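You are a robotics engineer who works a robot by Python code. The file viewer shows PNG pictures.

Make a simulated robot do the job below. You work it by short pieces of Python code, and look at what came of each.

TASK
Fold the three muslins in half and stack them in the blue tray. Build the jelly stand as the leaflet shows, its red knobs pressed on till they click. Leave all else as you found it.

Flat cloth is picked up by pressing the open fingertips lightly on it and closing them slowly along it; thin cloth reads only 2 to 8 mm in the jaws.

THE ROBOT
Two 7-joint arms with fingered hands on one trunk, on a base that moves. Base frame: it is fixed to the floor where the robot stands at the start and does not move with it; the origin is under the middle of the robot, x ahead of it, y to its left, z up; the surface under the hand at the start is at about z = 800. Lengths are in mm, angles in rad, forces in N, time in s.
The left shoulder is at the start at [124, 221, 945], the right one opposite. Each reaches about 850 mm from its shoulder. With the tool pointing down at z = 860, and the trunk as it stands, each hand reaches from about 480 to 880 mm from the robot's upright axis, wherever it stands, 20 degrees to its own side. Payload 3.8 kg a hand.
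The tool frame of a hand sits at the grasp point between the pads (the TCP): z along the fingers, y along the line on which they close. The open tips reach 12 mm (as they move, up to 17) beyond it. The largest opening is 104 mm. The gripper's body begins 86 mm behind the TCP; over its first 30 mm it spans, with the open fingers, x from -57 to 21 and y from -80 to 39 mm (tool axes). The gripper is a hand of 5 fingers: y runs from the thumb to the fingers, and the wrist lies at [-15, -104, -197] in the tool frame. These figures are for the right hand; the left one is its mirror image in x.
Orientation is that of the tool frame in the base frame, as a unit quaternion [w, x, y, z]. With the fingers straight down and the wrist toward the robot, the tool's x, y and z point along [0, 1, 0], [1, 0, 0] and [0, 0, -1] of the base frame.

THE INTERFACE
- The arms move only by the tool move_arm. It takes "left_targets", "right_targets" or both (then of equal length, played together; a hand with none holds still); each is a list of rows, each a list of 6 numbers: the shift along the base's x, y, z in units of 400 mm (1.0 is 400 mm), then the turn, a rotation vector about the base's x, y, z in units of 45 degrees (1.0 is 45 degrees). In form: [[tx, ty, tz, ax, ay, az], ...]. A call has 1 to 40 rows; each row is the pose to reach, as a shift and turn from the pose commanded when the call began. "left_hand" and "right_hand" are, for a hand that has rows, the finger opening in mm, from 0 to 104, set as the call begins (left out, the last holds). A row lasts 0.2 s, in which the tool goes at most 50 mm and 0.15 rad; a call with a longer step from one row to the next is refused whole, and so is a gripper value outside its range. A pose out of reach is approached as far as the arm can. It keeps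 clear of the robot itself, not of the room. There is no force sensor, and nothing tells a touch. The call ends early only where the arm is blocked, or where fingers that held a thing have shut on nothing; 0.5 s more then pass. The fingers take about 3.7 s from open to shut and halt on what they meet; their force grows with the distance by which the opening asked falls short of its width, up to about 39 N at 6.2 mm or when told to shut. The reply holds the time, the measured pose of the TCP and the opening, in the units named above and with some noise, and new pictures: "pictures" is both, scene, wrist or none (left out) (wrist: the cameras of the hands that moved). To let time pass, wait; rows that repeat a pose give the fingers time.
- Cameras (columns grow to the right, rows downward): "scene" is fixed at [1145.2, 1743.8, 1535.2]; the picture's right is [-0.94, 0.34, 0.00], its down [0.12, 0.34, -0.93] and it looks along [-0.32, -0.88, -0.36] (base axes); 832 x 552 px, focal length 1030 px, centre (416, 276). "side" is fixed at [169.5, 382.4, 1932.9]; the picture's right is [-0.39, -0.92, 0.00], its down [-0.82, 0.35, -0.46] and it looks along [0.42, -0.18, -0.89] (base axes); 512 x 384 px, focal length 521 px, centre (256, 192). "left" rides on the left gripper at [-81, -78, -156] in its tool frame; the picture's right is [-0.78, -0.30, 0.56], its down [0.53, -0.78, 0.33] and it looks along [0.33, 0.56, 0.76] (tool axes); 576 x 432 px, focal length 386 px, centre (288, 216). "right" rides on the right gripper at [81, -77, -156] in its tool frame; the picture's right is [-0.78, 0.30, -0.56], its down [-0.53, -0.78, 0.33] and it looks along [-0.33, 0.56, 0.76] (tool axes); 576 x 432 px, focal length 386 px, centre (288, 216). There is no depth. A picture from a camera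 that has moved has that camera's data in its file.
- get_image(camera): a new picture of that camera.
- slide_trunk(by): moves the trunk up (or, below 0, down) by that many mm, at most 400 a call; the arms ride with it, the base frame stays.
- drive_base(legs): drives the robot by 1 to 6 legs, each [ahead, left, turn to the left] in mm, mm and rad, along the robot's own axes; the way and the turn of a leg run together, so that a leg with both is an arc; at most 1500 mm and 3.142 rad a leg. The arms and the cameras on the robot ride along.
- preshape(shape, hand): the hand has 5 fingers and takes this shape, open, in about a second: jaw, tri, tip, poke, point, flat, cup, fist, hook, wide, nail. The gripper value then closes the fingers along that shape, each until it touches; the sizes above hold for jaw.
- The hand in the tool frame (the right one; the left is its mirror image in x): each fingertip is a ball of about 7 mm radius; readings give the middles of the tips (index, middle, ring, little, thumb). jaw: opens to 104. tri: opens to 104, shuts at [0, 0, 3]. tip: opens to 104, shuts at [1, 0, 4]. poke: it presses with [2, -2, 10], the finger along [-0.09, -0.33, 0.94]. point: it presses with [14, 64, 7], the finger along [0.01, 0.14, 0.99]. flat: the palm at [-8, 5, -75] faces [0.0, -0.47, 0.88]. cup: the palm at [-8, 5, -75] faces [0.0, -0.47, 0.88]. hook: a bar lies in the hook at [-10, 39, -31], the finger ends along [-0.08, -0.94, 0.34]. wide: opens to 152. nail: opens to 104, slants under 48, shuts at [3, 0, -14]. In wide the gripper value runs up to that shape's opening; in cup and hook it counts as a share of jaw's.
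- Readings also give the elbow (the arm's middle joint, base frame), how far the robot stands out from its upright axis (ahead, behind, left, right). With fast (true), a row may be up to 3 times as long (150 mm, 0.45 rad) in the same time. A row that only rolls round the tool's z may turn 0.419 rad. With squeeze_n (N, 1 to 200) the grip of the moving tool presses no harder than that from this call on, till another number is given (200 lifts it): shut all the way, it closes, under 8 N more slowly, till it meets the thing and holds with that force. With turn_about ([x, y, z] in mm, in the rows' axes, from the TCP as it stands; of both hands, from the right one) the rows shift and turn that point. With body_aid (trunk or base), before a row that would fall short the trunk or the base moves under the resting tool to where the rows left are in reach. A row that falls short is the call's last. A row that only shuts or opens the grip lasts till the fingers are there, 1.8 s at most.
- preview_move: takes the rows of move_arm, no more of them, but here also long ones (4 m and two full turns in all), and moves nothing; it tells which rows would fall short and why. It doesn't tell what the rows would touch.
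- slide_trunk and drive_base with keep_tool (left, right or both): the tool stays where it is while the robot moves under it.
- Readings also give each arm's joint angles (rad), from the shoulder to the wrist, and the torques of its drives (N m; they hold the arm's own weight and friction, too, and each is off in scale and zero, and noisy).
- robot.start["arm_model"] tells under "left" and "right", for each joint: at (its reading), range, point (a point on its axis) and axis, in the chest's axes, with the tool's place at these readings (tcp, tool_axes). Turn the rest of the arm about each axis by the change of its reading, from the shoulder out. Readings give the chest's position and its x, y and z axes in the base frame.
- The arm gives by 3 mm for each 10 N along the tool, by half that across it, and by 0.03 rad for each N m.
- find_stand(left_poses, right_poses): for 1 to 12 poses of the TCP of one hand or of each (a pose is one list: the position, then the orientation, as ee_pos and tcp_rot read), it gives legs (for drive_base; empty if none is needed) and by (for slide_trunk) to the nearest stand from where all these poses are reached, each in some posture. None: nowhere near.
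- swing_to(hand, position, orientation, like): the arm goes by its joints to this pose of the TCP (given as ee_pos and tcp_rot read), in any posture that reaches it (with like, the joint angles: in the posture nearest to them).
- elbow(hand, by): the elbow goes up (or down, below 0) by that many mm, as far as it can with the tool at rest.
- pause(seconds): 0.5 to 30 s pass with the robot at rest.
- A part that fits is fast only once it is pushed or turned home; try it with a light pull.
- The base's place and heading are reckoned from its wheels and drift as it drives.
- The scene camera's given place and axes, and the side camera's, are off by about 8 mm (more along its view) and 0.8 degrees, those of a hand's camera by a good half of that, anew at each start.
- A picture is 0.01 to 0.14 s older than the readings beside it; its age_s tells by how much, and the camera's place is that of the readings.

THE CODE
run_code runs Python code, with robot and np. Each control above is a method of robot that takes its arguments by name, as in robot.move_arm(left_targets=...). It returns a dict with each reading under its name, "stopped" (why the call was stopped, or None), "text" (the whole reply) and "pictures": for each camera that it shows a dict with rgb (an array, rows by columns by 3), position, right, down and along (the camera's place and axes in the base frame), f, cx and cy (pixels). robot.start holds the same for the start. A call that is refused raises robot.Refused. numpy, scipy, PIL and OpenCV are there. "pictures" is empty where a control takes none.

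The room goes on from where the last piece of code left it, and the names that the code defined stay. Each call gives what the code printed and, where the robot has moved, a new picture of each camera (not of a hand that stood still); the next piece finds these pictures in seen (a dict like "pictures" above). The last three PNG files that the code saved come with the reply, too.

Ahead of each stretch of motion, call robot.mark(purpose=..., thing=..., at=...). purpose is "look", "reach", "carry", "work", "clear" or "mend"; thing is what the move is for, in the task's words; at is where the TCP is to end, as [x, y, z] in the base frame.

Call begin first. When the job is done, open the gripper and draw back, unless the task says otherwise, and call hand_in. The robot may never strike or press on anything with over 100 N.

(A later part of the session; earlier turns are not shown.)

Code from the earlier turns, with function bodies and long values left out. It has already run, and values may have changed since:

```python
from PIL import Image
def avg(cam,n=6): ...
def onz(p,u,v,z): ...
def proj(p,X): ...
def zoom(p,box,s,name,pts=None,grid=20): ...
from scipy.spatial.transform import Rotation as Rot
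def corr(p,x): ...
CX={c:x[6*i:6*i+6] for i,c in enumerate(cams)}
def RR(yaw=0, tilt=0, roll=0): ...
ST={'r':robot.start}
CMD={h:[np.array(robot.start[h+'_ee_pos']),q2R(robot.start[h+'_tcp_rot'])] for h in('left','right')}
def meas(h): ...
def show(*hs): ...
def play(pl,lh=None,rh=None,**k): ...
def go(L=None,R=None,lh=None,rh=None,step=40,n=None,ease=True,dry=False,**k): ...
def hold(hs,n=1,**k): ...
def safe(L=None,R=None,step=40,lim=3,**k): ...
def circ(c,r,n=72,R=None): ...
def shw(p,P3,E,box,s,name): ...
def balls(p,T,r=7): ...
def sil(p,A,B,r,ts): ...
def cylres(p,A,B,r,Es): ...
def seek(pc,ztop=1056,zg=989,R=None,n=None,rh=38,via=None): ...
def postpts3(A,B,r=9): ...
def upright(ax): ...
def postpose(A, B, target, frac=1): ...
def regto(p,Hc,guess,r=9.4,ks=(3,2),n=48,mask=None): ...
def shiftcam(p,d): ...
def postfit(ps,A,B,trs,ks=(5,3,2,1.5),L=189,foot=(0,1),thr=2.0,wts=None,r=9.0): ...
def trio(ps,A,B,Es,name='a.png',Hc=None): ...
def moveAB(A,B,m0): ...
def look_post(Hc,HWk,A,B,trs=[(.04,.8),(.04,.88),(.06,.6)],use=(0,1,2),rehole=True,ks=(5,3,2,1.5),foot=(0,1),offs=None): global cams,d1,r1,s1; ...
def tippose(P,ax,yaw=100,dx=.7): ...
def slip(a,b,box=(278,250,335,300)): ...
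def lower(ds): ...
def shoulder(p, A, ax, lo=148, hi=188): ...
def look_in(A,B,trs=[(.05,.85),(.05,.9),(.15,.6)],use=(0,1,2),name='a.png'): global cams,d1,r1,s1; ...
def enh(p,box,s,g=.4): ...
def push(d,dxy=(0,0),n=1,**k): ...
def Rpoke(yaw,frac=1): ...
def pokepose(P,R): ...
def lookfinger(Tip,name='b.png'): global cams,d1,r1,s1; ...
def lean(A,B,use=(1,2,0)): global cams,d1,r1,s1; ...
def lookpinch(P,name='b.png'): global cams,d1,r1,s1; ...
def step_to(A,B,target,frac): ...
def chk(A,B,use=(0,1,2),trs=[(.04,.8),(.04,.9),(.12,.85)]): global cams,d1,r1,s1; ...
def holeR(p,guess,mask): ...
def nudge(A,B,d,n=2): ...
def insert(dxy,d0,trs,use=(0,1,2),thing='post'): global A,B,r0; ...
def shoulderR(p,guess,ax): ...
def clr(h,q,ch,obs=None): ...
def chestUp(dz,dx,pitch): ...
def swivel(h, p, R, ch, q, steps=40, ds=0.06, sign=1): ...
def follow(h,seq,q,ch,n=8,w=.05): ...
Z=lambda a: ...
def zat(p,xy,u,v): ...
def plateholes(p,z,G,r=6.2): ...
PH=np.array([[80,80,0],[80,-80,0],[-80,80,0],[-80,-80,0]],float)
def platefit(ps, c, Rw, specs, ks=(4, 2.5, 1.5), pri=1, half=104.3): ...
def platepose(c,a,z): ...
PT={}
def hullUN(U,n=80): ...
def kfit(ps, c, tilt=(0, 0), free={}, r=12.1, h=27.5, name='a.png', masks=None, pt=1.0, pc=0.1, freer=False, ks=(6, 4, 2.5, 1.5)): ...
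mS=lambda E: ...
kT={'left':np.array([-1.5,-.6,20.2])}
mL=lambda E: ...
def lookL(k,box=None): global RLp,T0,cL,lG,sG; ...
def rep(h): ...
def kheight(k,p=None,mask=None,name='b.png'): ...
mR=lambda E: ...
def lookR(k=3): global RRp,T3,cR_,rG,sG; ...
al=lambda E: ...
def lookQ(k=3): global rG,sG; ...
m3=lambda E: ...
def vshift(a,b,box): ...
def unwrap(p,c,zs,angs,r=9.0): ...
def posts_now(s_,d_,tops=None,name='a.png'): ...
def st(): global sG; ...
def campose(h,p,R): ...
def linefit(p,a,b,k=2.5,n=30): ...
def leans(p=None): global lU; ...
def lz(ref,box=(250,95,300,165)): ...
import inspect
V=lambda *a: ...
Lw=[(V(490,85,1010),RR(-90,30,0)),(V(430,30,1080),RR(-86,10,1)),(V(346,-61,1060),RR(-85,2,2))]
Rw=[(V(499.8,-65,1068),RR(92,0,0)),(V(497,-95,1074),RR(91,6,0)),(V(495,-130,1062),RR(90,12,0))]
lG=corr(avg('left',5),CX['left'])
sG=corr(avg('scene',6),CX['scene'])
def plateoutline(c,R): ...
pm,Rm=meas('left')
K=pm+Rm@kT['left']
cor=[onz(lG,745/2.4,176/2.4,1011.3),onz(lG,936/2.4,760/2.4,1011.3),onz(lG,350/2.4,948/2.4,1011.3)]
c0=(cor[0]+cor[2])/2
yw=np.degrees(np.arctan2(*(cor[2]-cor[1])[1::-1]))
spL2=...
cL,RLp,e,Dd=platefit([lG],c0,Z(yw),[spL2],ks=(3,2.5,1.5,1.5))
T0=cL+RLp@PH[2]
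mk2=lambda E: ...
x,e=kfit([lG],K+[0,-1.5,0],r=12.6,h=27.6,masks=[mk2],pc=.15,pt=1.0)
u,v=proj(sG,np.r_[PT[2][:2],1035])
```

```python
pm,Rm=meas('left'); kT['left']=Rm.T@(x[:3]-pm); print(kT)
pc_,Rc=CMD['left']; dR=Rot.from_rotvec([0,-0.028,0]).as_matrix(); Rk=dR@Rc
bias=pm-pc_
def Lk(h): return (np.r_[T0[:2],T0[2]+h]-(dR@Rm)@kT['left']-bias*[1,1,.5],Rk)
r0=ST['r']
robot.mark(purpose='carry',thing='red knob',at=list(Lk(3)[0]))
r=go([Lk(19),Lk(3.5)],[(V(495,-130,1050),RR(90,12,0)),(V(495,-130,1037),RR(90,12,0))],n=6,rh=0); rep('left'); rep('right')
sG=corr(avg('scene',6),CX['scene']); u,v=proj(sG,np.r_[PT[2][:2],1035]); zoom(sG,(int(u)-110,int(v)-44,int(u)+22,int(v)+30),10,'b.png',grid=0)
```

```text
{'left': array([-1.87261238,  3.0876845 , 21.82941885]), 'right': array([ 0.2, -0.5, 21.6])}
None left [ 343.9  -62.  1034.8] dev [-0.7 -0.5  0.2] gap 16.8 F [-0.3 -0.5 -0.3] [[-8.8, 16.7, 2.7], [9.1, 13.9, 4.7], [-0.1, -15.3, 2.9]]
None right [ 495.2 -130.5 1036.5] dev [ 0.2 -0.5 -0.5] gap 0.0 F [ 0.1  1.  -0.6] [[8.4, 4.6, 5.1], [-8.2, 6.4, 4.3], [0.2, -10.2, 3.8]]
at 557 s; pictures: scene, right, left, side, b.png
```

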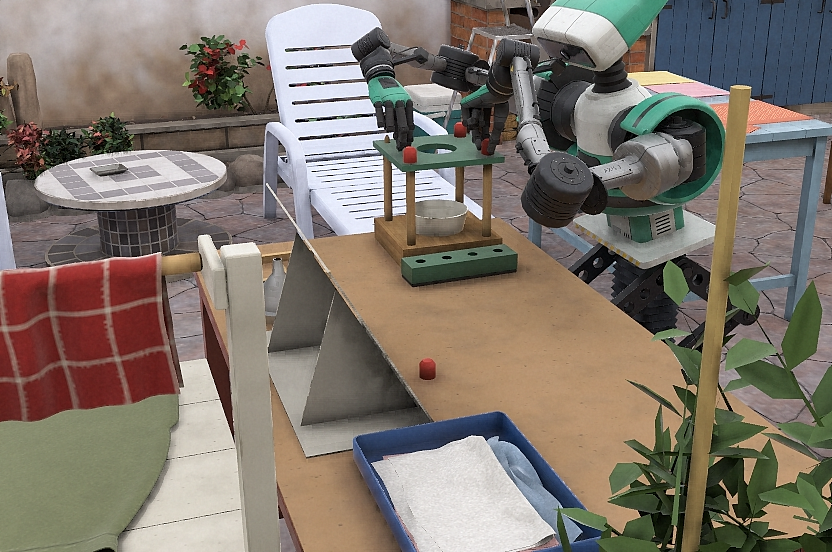

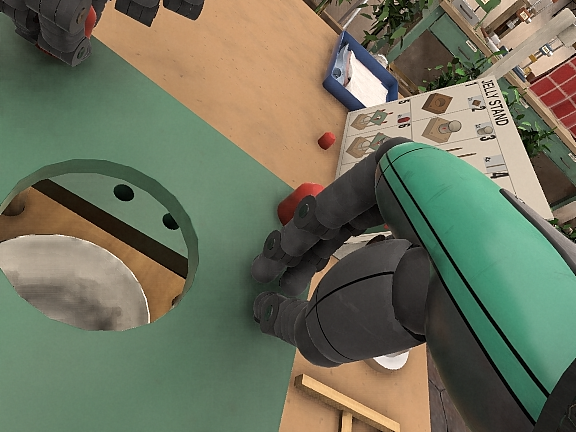

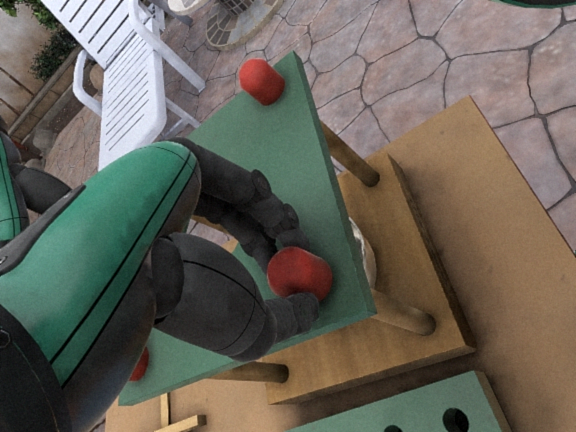

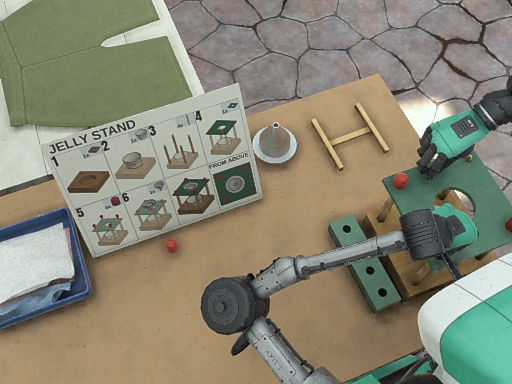

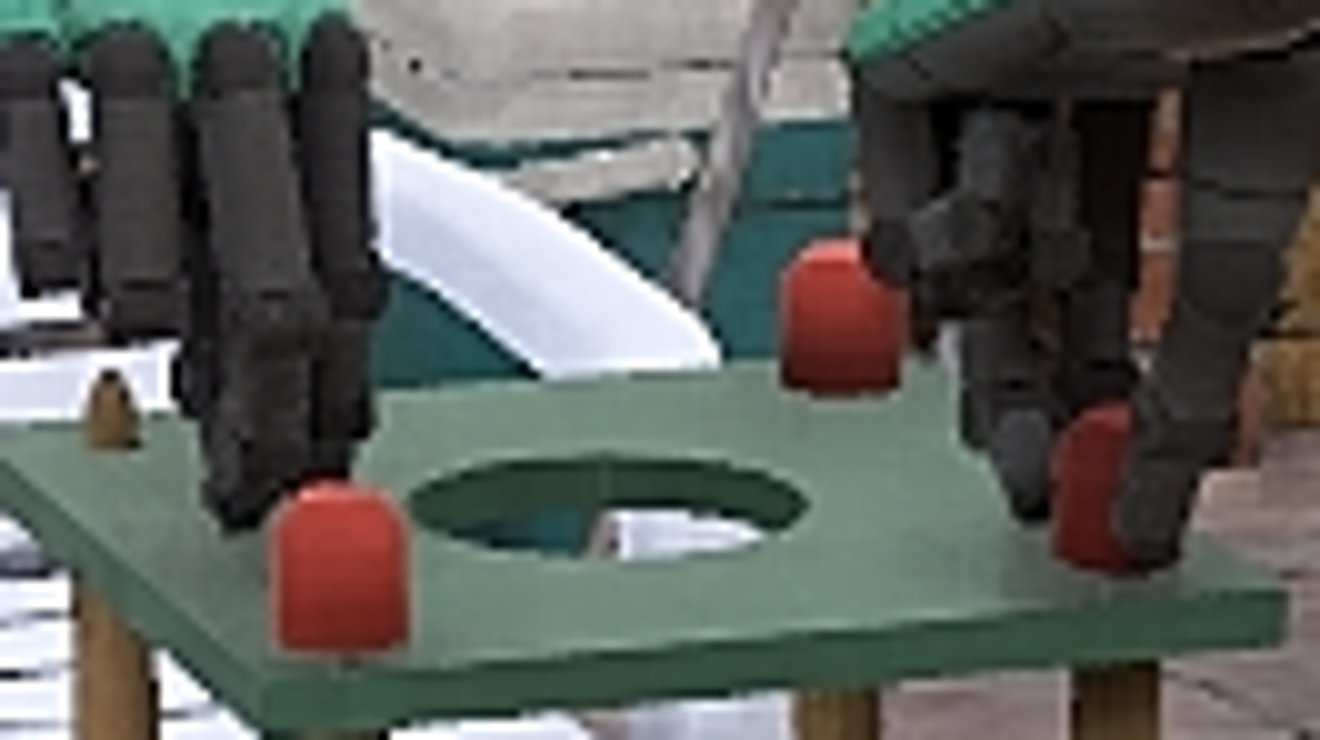

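```python
robot.mark(purpose='clear',thing='red knob',at=[344,-62,1060])
hold(['left'],3,lh=42)
T1=cL+RLp@PH[0]; T1[2]=1010.5; print(T1)
RgL=RR(-90,6,0); kg=V(-1,1.5,0)
pg=np.r_[T1[:2],1027]-RgL@kg
p0=CMD['left'][0]
Lw=[(p0+[0,0,24],Rk),(V(420,-58,1072),RR(-88,4,1)),(pg+[0,3,33],RgL)]
print(safe(Lw,None,step=35,skip=('knobs',)))
robot.mark(purpose='mend',thing='red knob (take it off to reach the loose post)',at=list(pg))
r=go(Lw,step=35); show('left')
lG=corr(avg('left',5),CX['left']); sG=corr(avg('scene',6),CX['scene'])
x,e=kfit([lG],T1,r=12.6,h=27.6,pc=.05,pt=20,ks=(8,6,4,2.5,1.5)); print(x.round(2),e)
```

```text
[ 503.28955129  -72.44830872 1010.5       ]
clear {'LR': (21, 'palm_i', 'palm_i', 6)} ikerr {'left': np.float64(0.0)} {'left': array([ 1.72,  0.3 , -0.96,  1.59,  1.71, -1.44, -0.28])}
True
left [ 498.8  -67.3 1062.9] ypr [-92.1   7.2   1.2] gap 40.1 dev [-5.5  0.7  3.1] q [1.658, 0.272, -0.88, 1.618, 1.669, -1.484, -0.298] tq [10.67, 1.73, 8.97, -5.08, -4.67, 2.32, 0.67] elbow [402.1, 300.9, 1049.9]
base [39.7, 20.1, 0.001] chest [77.9, 21.5, 1081.7] t 560.4
[ 502.33  -72.11 1014.46   -0.02   -0.     12.6    27.6 ] 0.13
at 560 s; pictures: scene, right, left, side, a.png
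```

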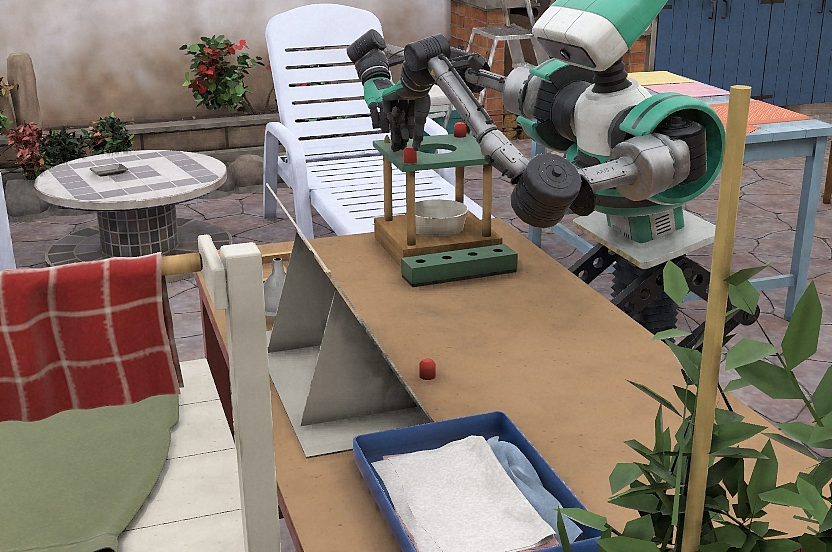

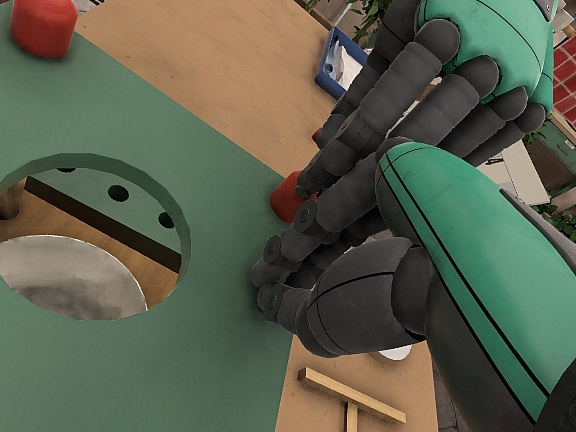

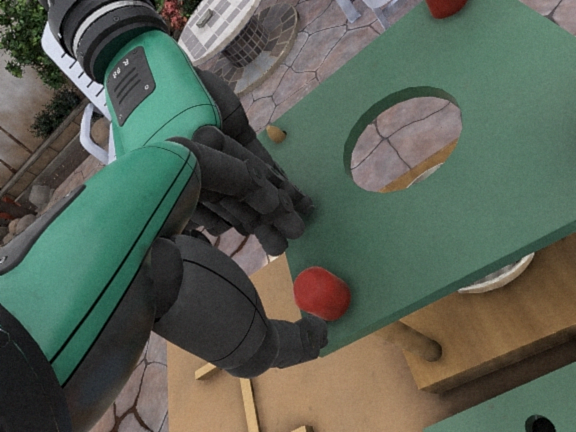

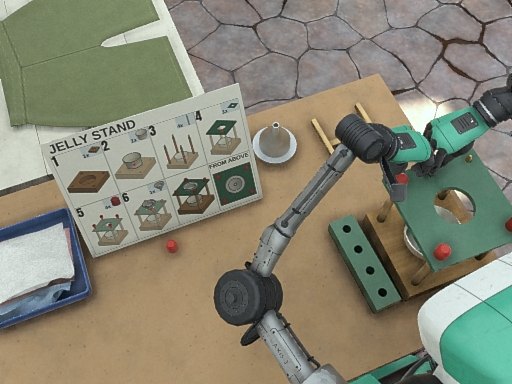

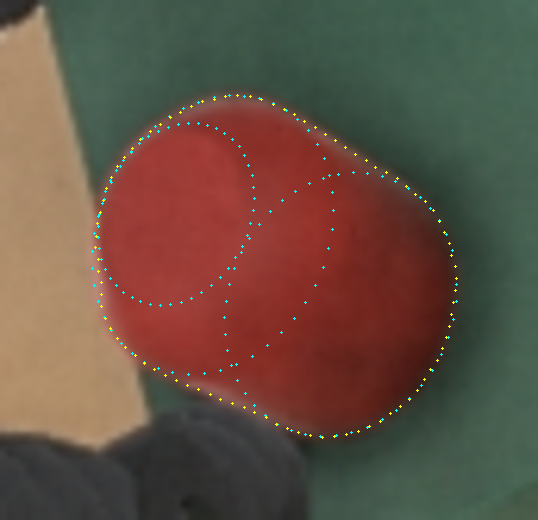

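```python
show(); r=ST['r']
for h in('left','right'):
    p,R=meas(h); print(h,r[h+'_fingertips'],'\n',(np.array(r[h+'_fingertips'])@R.T+p).round(1))
    dt=np.array(r[h+'_joint torques'])-np.array(r0[h+'_joint torques']); print(dt.round(2))
rG=corr(avg('right',4),CX['right']); dG=corr(avg('side',8),CX['side'])
a=Image.fromarray(dG['rgb']).crop((340,90,490,210)).resize((900,720),Image.BICUBIC); b=Image.fromarray(sG['rgb']).crop((350,25,470,175)).resize((576,720),Image.BICUBIC)
o=Image.new('RGB',(1476,720)); o.paste(a,(0,0)); o.paste(b,(900,0)); o.save('a.png')
a=Image.fromarray(np.uint8(255*(lG['rgb']/255.)**.6)).crop((120,70,340,290)).resize((770,770),Image.BICUBIC); b=Image.fromarray(np.uint8(255*(rG['rgb']/255.)**.6)).crop((270,0,570,300)).resize((770,770),Image.BICUBIC)
o=Image.new('RGB',(1540,770)); o.paste(a,(0,0)); o.paste(b,(770,0)); o.save('b.png')
```

```text
left [ 498.8  -67.3 1062.9] ypr [-92.1   7.2   1.2] gap 40.1 dev [-5.5  0.7  3.1] q [1.658, 0.272, -0.88, 1.618, 1.669, -1.484, -0.298] tq [10.67, 1.73, 8.97, -5.08, -4.67, 2.32, 0.67] elbow [402.1, 300.9, 1049.9]
right [ 501.3 -134.5 1035. ] ypr [87.7 12.9  2. ] gap 0.0 dev [ 6.3 -4.5 -2. ] q [2.061, 1.171, -1.503, 1.82, 2.417, -1.272, -0.852] tq [12.13, -6.54, 10.19, 7.12, 4.17, -1.49, -0.65] elbow [254.1, -455.9, 1110.9]
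base [39.7, 20.1, 0.001] chest [77.9, 21.5, 1081.7] t 560.4
left [[-9.7, 28.2, 4.5], [4.1, 25.4, 3.0], [24.2, -6.9, -55.3], [36.6, -7.6, -62.5], [0.1, -28.2, 3.0]] 
 [[ 488.1  -95.5 1061.8]
 [ 502.   -93.  1063.2]
 [ 522.4  -54.3 1117.4]
 [ 534.7  -53.2 1124.7]
 [ 500.   -39.7 1056.4]]
[ 1.36  1.81 -1.64 -3.95 -4.38  1.79  0.69]
right [[8.3, 3.5, 4.2], [-9.3, 1.3, 2.3], [-24.6, -6.2, -61.1], [-36.8, -7.6, -65.9], [0.1, -7.3, 1.9]] 
 [[ 493.  -129.9 1032. ]
 [ 510.6 -133.  1032.7]
 [ 527.2 -155.1 1092.3]
 [ 539.5 -157.9 1096.2]
 [ 500.9 -141.2 1031.5]]
[ 1.52 -4.62  2.99  8.53  3.56 -2.02 -0.46]
at 560 s; pictures: a.png, b.png
```

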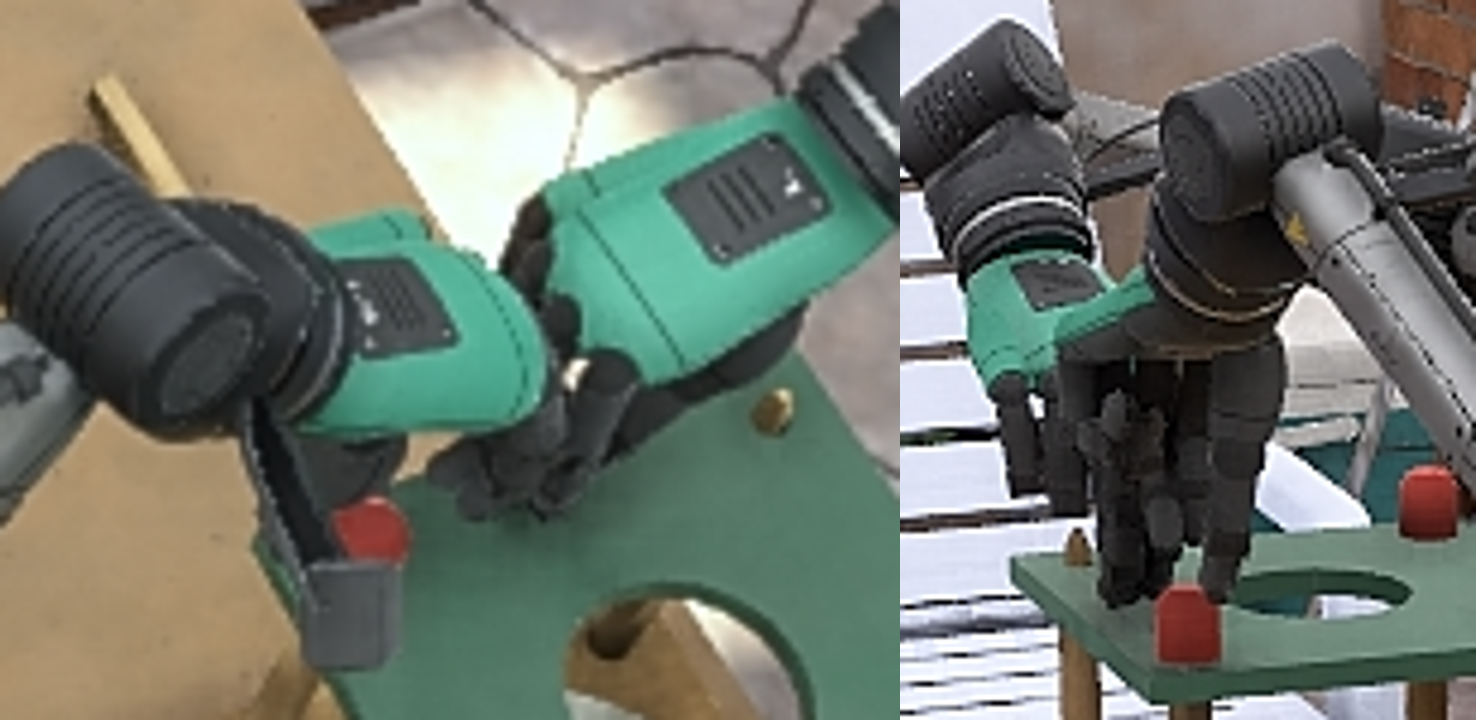

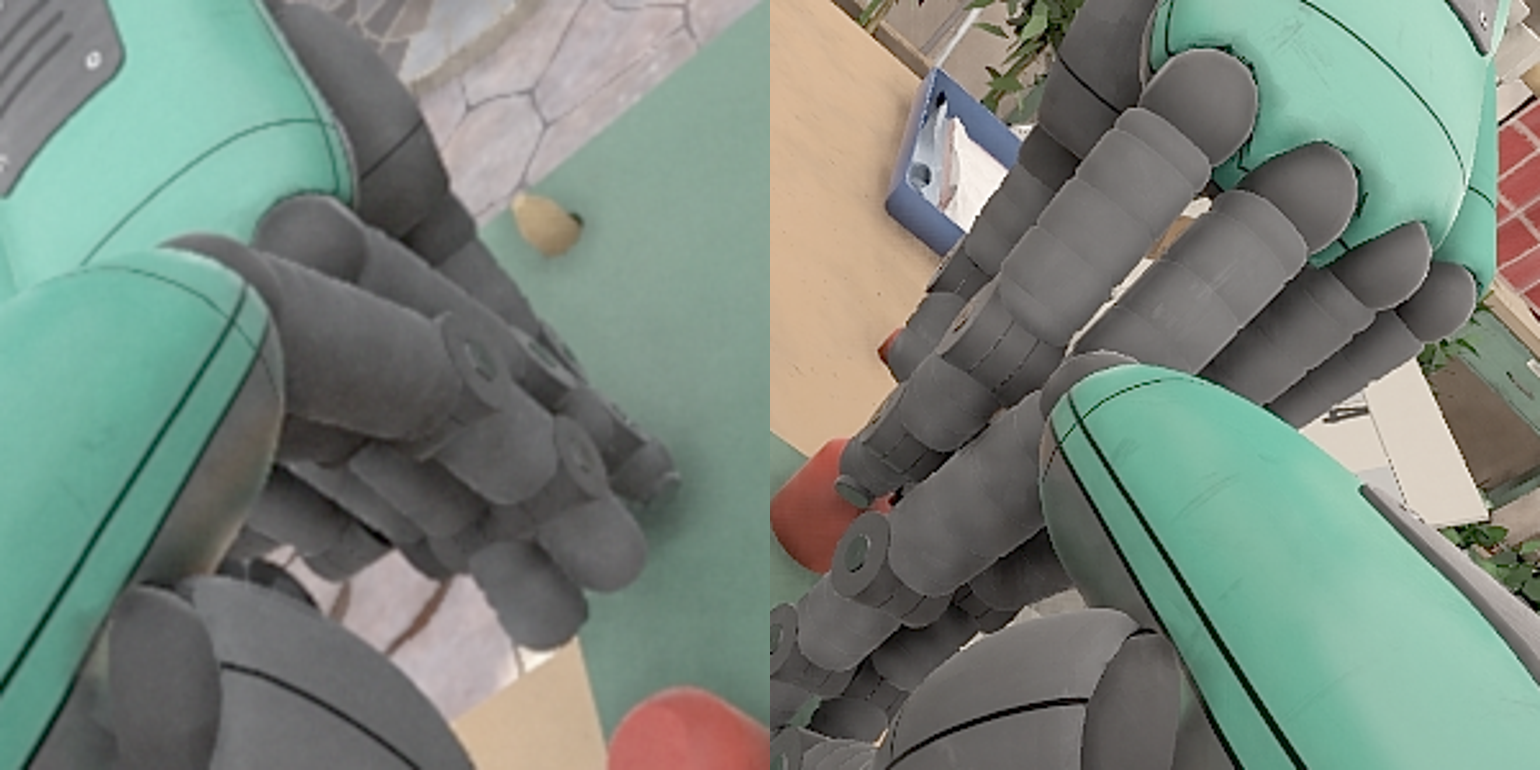

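```python
robot.mark(purpose='mend',thing='jelly stand top plate (hold it down)',at=[496,-144,1036])
r=go([(CMD['left'][0],CMD['left'][1])],[(V(496,-144,1036),RR(90,14,0))],n=3); show()
r0=ST['r']
lG=corr(avg('left',5),CX['left']); sG=corr(avg('scene',6),CX['scene']); rG=corr(avg('right',4),CX['right'])
x,e=kfit([lG],T1,r=12.6,h=27.6,pc=.05,pt=20,ks=(8,6,4,2.5,1.5),name=None); print(x.round(2),e)
spL3=[('c',None),('e',[85,104.3,0],[-30,104.3,0]),('e',[85,104.3,-12],[-30,104.3,-12]),('e',[104.3,60,0],[104.3,30,0]),('e',[104.3,-80,0],[104.3,-100,0]),('e',[100,-104.3,0],[-30,-104.3,0]),('e',[-104.3,-90,0],[-104.3,-10,0])]
cL,RLp,e,Dd=platefit([lG],cL,RLp,[spL3],ks=(8,6,4,2.5,1.5)); print(cL.round(1),Rot.from_matrix(RLp).as_euler('xyz',degrees=True).round(2),e,(cL+RLp@PH[0]).round(1))
shw(lG,plateoutline(cL,RLp),np.vstack([d[1] for d in Dd]),(150,0,576,432),2.4,'a.png');
for h in('left','right'): print(ST['r'][h+'_fingertips'])
```

```text
left [ 504.   -68.1 1060.5] ypr [-90.    6.3   0. ] gap 42.6 dev [-0.3 -0.1  0.7] q [1.667, 0.265, -0.892, 1.597, 1.656, -1.487, -0.269] tq [13.3, -0.77, 10.65, 1.46, 0.25, 0.45, 0.07] elbow [403.1, 297.9, 1053.0]
right [ 495.8 -144.3 1035.9] ypr [89.9 14.   0.2] gap 0.0 dev [-0.2 -0.3 -0.1] q [2.046, 1.211, -1.484, 1.836, 2.438, -1.285, -0.911] tq [10.77, -1.05, 7.77, -1.11, 0.64, 0.44, -0.25] elbow [243.9, -462.0, 1106.9]
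base [39.7, 20.1, 0.001] chest [78.1, 21.5, 1081.7] t 561.6
[ 502.09  -71.68 1015.54   -0.05    0.04   12.6    27.6 ] 0.14
[ 419.1 -149.5 1010.1] [ 0.42 -0.17 -2.8 ] 0.13 [ 502.9  -73.6 1010.9]
[[-9.7, 28.2, 4.5], [10.7, 30.4, 4.6], [24.2, -6.9, -55.3], [36.6, -7.6, -62.5], [0.1, -28.2, 3.0]]
[[8.3, 3.5, 4.2], [-9.4, 1.9, 4.1], [-24.6, -6.2, -61.1], [-36.8, -7.6, -65.9], [-0.3, -6.5, 3.1]]
at 562 s; pictures: scene, right, left, side, a.png
```

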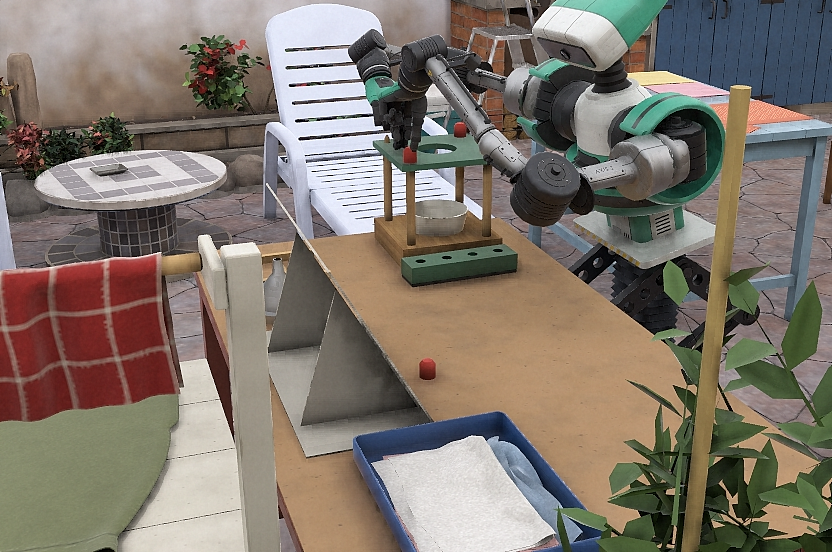

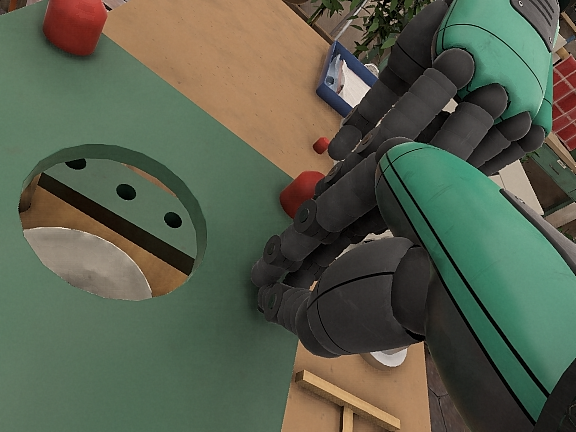

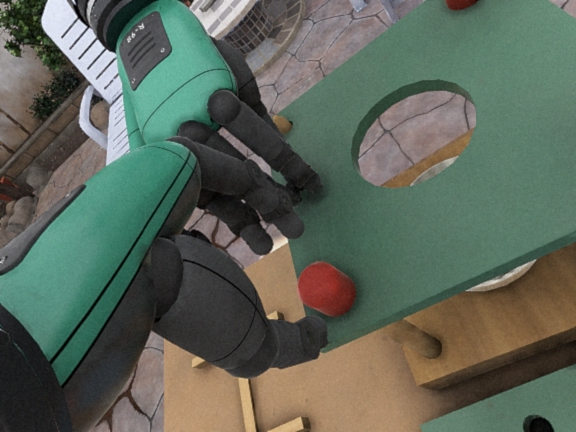

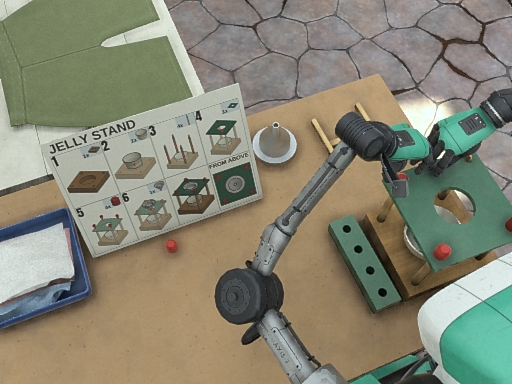

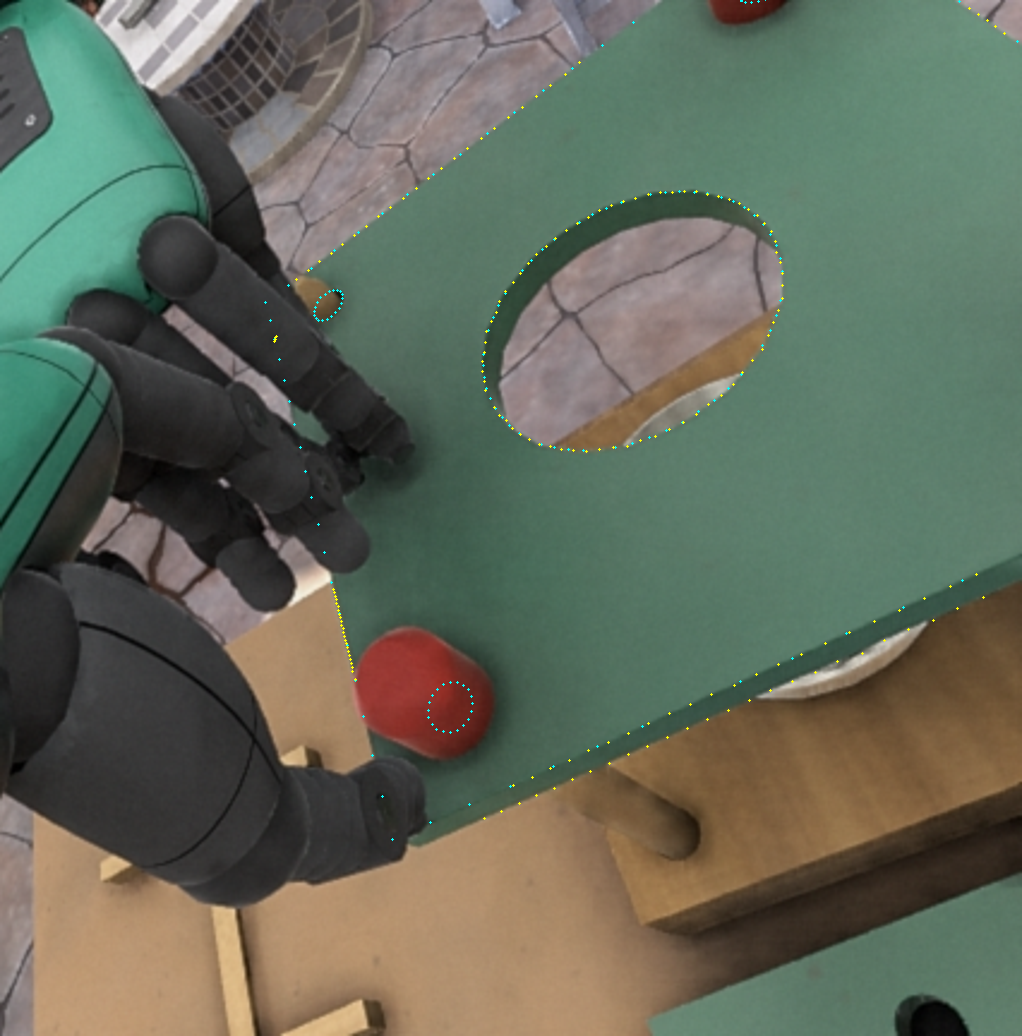

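```python
T1=cL+RLp@PH[0]; RgL=RR(-72,5,0); pg=np.r_[T1[:2],1027.2]-RgL@kg
robot.mark(purpose='mend',thing='red knob (take it off to reach the loose post)',at=list(pg))
Lw=[(pg+[0,1,20],RR(-76,5,0)),(pg,RgL)]; Rw=[(V(496,-144.5,1035),RR(90,13,0)),(V(496,-144,1032.5),RR(90,12,0))]
r=go(Lw,Rw,n=6,lh=36,rh=0,squeeze_n=200); rep('left'); rep('right'); show()
lA=corr(avg('left',5),CX['left'])
```

```text
None left [ 503.   -70.9 1031.4] dev [-0.4  0.9  4.3] gap 35.9 F [-1.8  4.6  8.8] [[-9.3, 23.6, 4.1], [9.6, 24.9, 4.2], [1.1, -25.3, 2.3]]
None right [ 495.6 -144.3 1032.5] dev [-0.4 -0.3  0. ] gap 0.0 F [-0.1 -3.2  0.4] [[8.3, 3.5, 4.2], [-9.2, 2.3, 2.7], [-0.3, -6.5, 3.1]]
left [ 503.   -70.9 1031.4] ypr [-72.    5.6   0. ] gap 35.9 dev [-0.4  0.9  4.3] q [1.658, 0.347, -0.986, 1.784, 1.454, -1.382, 0.11] tq [10.14, -1.61, 6.82, 0.74, 0.16, 0.27, -0.01] elbow [398.1, 320.2, 1047.0]
right [ 495.6 -144.3 1032.5] ypr [89.8 12.  -0.1] gap 0.0 dev [-0.4 -0.3  0. ] q [2.054, 1.203, -1.485, 1.843, 2.407, -1.295, -0.892] tq [10.17, -1.8, 8.08, -0.22, 1.07, 0.84, -0.28] elbow [246.9, -461.0, 1106.9]
base [39.7, 20.1, 0.001] chest [77.9, 21.6, 1080.9] t 563.3
at 563 s; pictures: scene, right, left, side
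```

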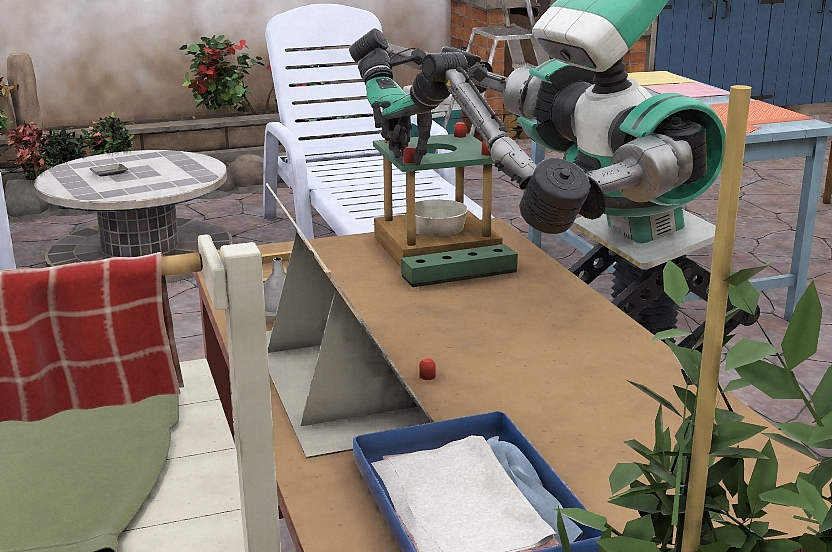

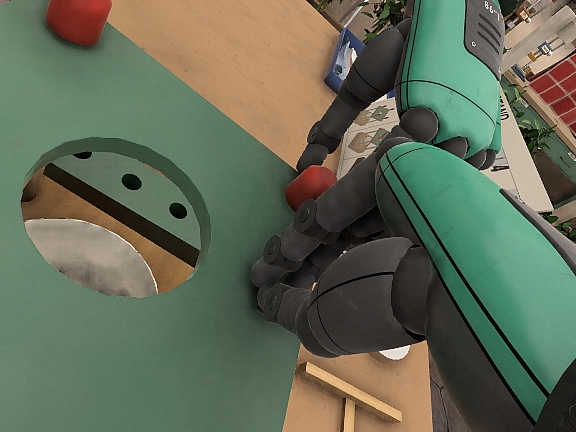

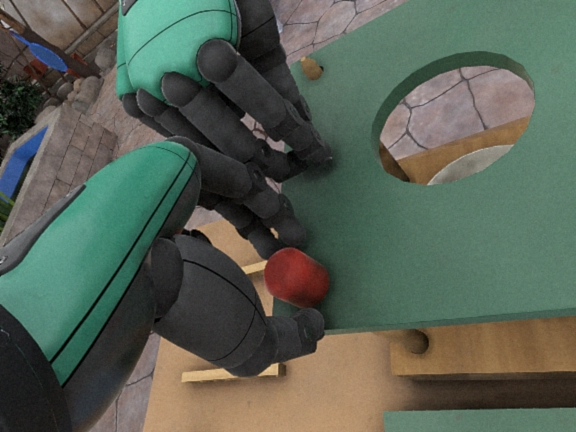

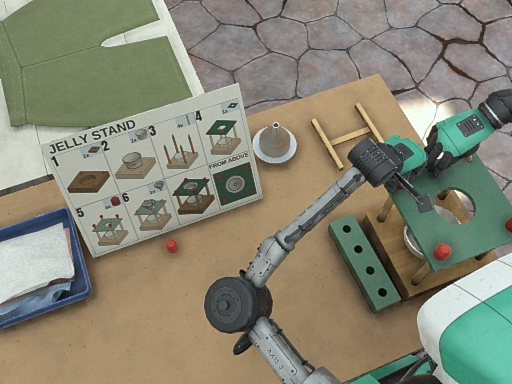

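```python
sG=corr(avg('scene',10),CX['scene']); rG=corr(avg('right',4),CX['right'])
g=lambda p:Image.fromarray(np.uint8(255*(p['rgb']/255.)**.7))
a=g(sG).crop((378,110,442,178)).resize((704,748),Image.BICUBIC); b=g(rG).crop((270,110,350,215)).resize((570,748),Image.BICUBIC)
o=Image.new('RGB',(1280,748)); o.paste(a,(0,0)); o.paste(b,(710,0)); o.save('a.png')
cL2,RLp2,e,Dd=platefit([lA],cL,RLp,[[('c',None),('e',[80,104.3,0],[-30,104.3,0]),('e',[104.3,-80,0],[104.3,-100,0]),('e',[100,-104.3,0],[30,-104.3,0]),('h',1)]],ks=(6,4,2.5,1.5)); print(cL2.round(1),Rot.from_matrix(RLp2).as_euler('xyz',degrees=True).round(2),e,(cL2+RLp2@PH[0]).round(1))
p,R=meas('left'); T=np.array(ST['r']['left_fingertips'])@R.T+p; print(T.round(1))
shw(lA,plateoutline(cL2,RLp2)+balls(lA,T[[0,1,4]]),None,(220,190,370,370),6,'b.png'); print(CX)
```

```text
[ 420.  -149.5 1010.5] [ 0.46 -0.01 -2.66] 0.19 [ 503.6  -73.3 1011.1]
[[ 501.5  -96.5 1029.6]
 [ 519.9  -91.9 1029.6]
 [ 522.2  -51.8 1085.8]
 [ 533.6  -46.7 1092.9]
 [ 496.4  -46.8 1026.7]]
{'scene': array([-3.55179766, -0.9992177 ,  3.24307209, -0.00538279, -0.00600084,
        0.00791285]), 'side': array([-4.80761553, -0.75538123, -3.30057519, -0.00074409,  0.00404548,
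       -0.00029803]), 'left': array([ 0.54259298,  3.32116966, -2.29674541, -0.00696499,  0.00001737,
        0.00036351]), 'right': array([2.    , 0.3   , 0.    , 0.    , 0.0058, 0.    ])}
at 563 s; pictures: a.png, b.png
```

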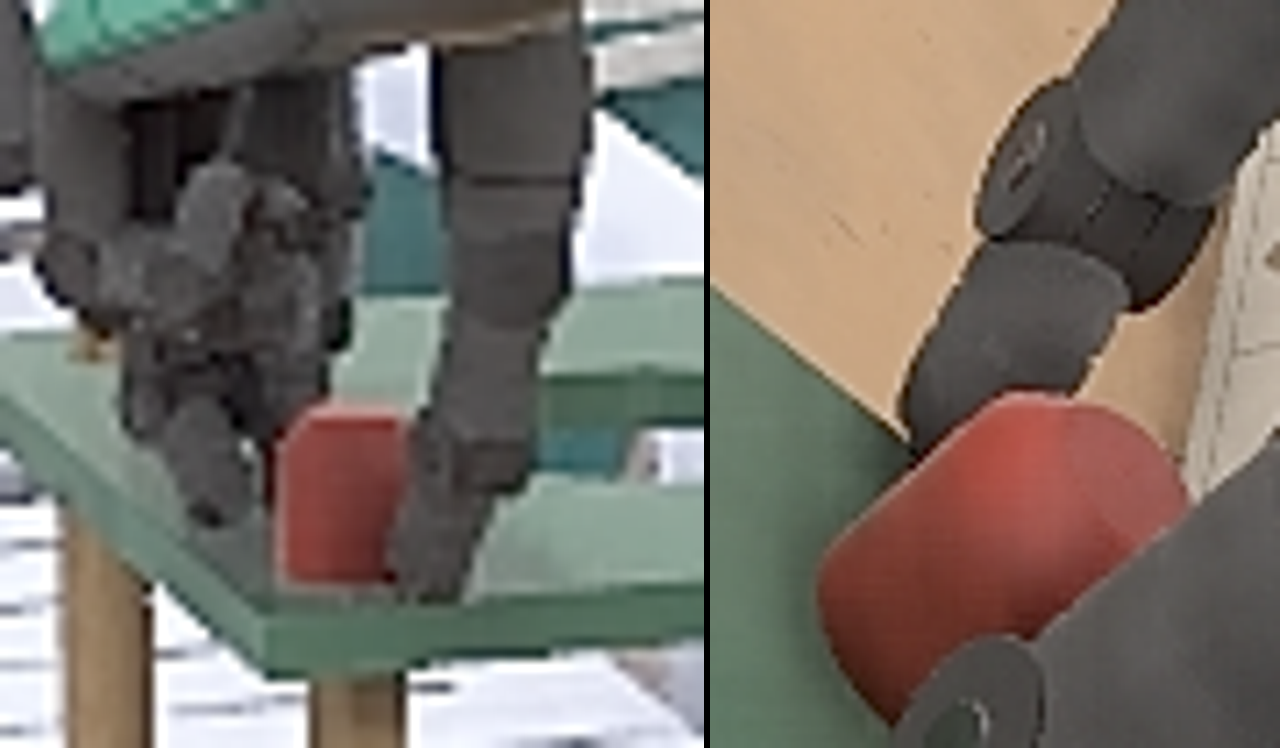

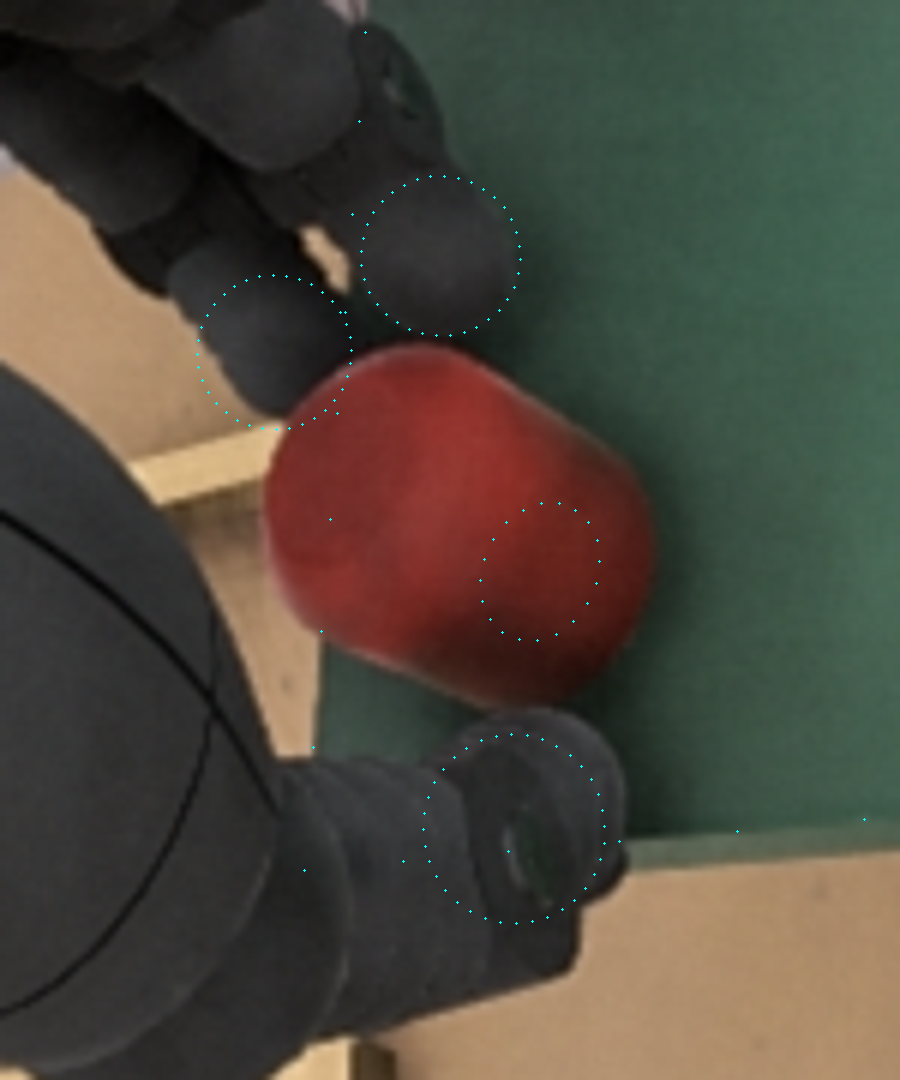

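```python
robot.mark(purpose='mend',thing='jelly stand top plate (hold it down)',at=[497,-144,1025])
pg=V(503.6,-70.2,1032.3); Rpr=RR(90,12,0)
sA=sG; rA=rG
r=go([(pg,RgL)],[(V(497,-144,1025.5),Rpr)],n=3); rep('left'); rep('right')
def watch():
    global sG,lG
    sG=corr(avg('scene',8),CX['scene']); lG=corr(avg('left',4),CX['left'])
    print('scene shifts px: plate H3 corner',vshift(sA,sG,(490,152,508,168)),'plate H2 corner',vshift(sA,sG,(369,136,384,152)),'board',vshift(sA,sG,(488,232,506,250)),vshift(sA,sG,(370,212,386,236)))
watch()
```

```text
None left [ 503.1  -69.9 1033.5] dev [-0.5  0.3  1.2] gap 34.9 F [-1.5  0.1 -0.2] [[-7.7, 26.7, 4.0], [9.6, 24.9, 4.2], [0.1, -26.2, 2.7]]
None right [ 496.3 -144.2 1029.3] dev [-0.7 -0.2  3.8] gap 0.0 F [-0.7 -0.8  7.8] [[9.7, -0.3, 3.3], [-11.3, -3.2, 0.0], [-0.1, 4.5, -1.8]]
scene shifts px: plate H3 corner (np.float64(-0.25), np.float64(-1.25), 0.92) plate H2 corner (np.float64(0.12), np.float64(0.0), 0.96) board (np.float64(0.0), np.float64(0.0), 1.0) (np.float64(0.0), np.float64(0.0), 1.0)
at 565 s; pictures: scene, right, side
```

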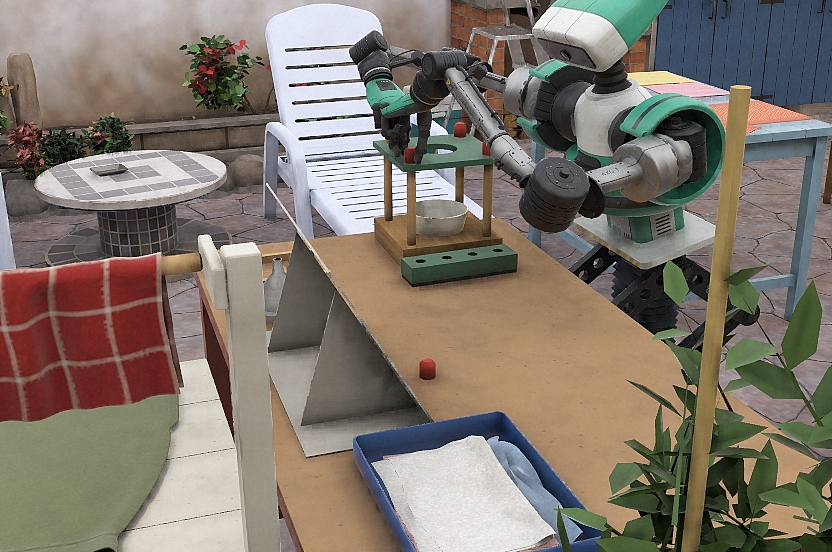

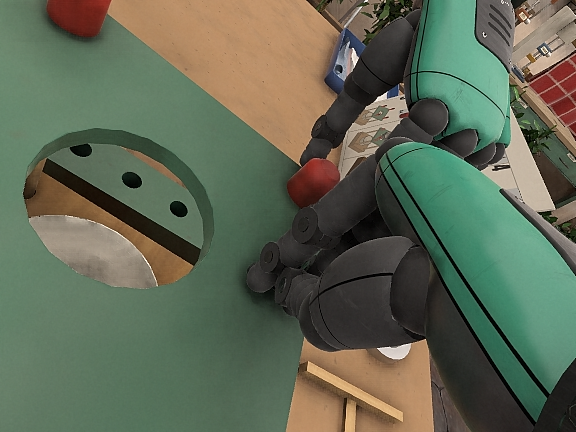

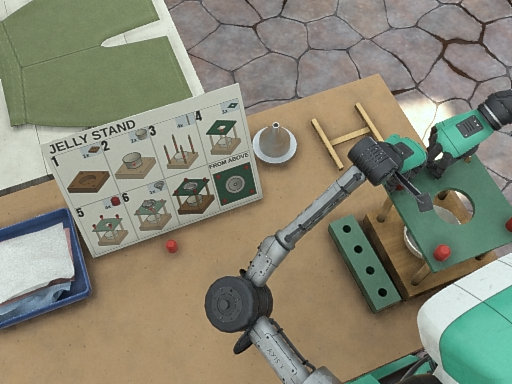

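```python
def watch():
    global sG,lG
    sG=corr(avg('scene',8),CX['scene']); lG=corr(avg('left',4),CX['left'])
    f=lambda b:tuple(float(v) for v in vshift(sA,sG,b))
    print('scene shifts px: knob H4',f((452,120,468,138)),'hole',f((436,142,458,156)),'plate H2 corner',f((369,136,382,150)),'board',f((488,232,506,250)),f((370,212,386,236)))
r=go(None,[(V(498.2,-144,1017),Rpr)],n=3); rep('left'); rep('right'); watch()
```

```text
None left [ 502.2  -69.6 1033.4] dev [-1.4  0.6  1.1] gap 34.9 F [-1.8  0.  -0.1] [[-7.7, 26.7, 4.0], [9.6, 24.9, 4.2], [0.1, -26.2, 2.7]]
None right [ 497.2 -143.2 1029. ] dev [-1.   0.8 12. ] gap 1.1 F [ 1.6 -0.4 22.6] [[11.0, 0.1, 3.1], [-10.6, -3.0, 1.9], [-0.3, 0.8, -3.5]]
scene shifts px: knob H4 (0.25, 0.0, 0.95) hole (0.25, 0.12, 0.96) plate H2 corner (0.38, 0.0, 0.98) board (0.0, 0.0, 1.0) (0.0, 0.0, 1.0)
at 567 s; pictures: scene, side
```

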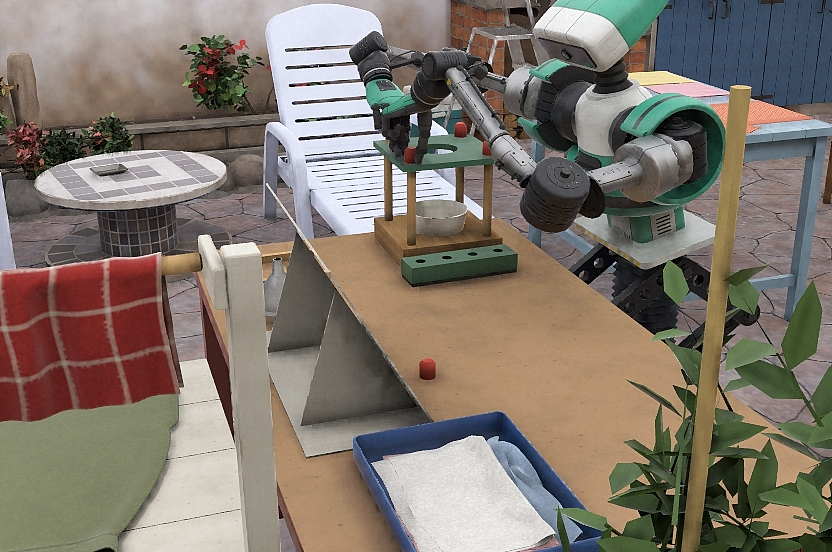

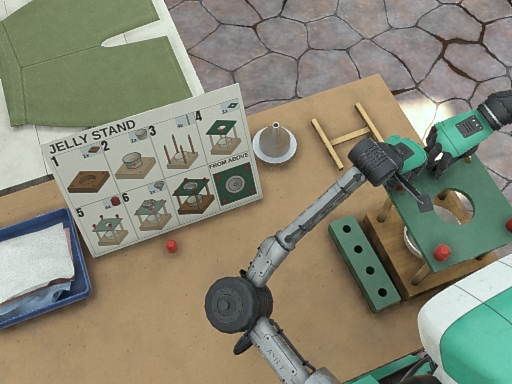

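```python
r=go(None,[(V(499.4,-144.2,1010.5),Rpr)],n=3); rep('right')
robot.mark(purpose='mend',thing='red knob (take it off to reach the loose post)',at=list(pg))
CMD['left']=[pg.copy(),RgL]
r=play({'left':[(pg+[0.6,-.3,-.5],RgL)]*3},lh=0,squeeze_n=30); rep('left'); rep('right'); watch()
zoom(lG,(220,190,370,370),5,'b.png',grid=0)
```

```text
None right [ 497.5 -143.4 1028.9] dev [-1.9  0.8 18.4] gap 1.5 F [-0.7 -1.2 34.3] [[10.8, 0.3, 3.7], [-10.6, -3.0, 1.9], [-0.7, -0.2, -3.9]]
None left [ 502.4  -69.8 1033.4] dev [-1.8  0.7  1.6] gap 9.0 F [ 3.2 -0.1 -0.7] [[-8.8, 12.3, 4.7], [4.8, 10.1, 4.0], [1.2, -18.7, 2.6]]
None right [ 496.9 -143.2 1028.9] dev [-2.5  1.  18.4] gap 1.9 F [-2.7 -0.3 33.8] [[11.0, 0.3, 2.8], [-10.6, -3.0, 1.9], [-0.7, -0.2, -3.9]]
scene shifts px: knob H4 (-0.12, 0.0, 0.97) hole (0.25, 0.0, 0.98) plate H2 corner (0.0, 0.12, 0.97) board (0.12, 0.0, 1.0) (0.0, 0.0, 1.0)
at 570 s; pictures: scene, left, side, b.png
```

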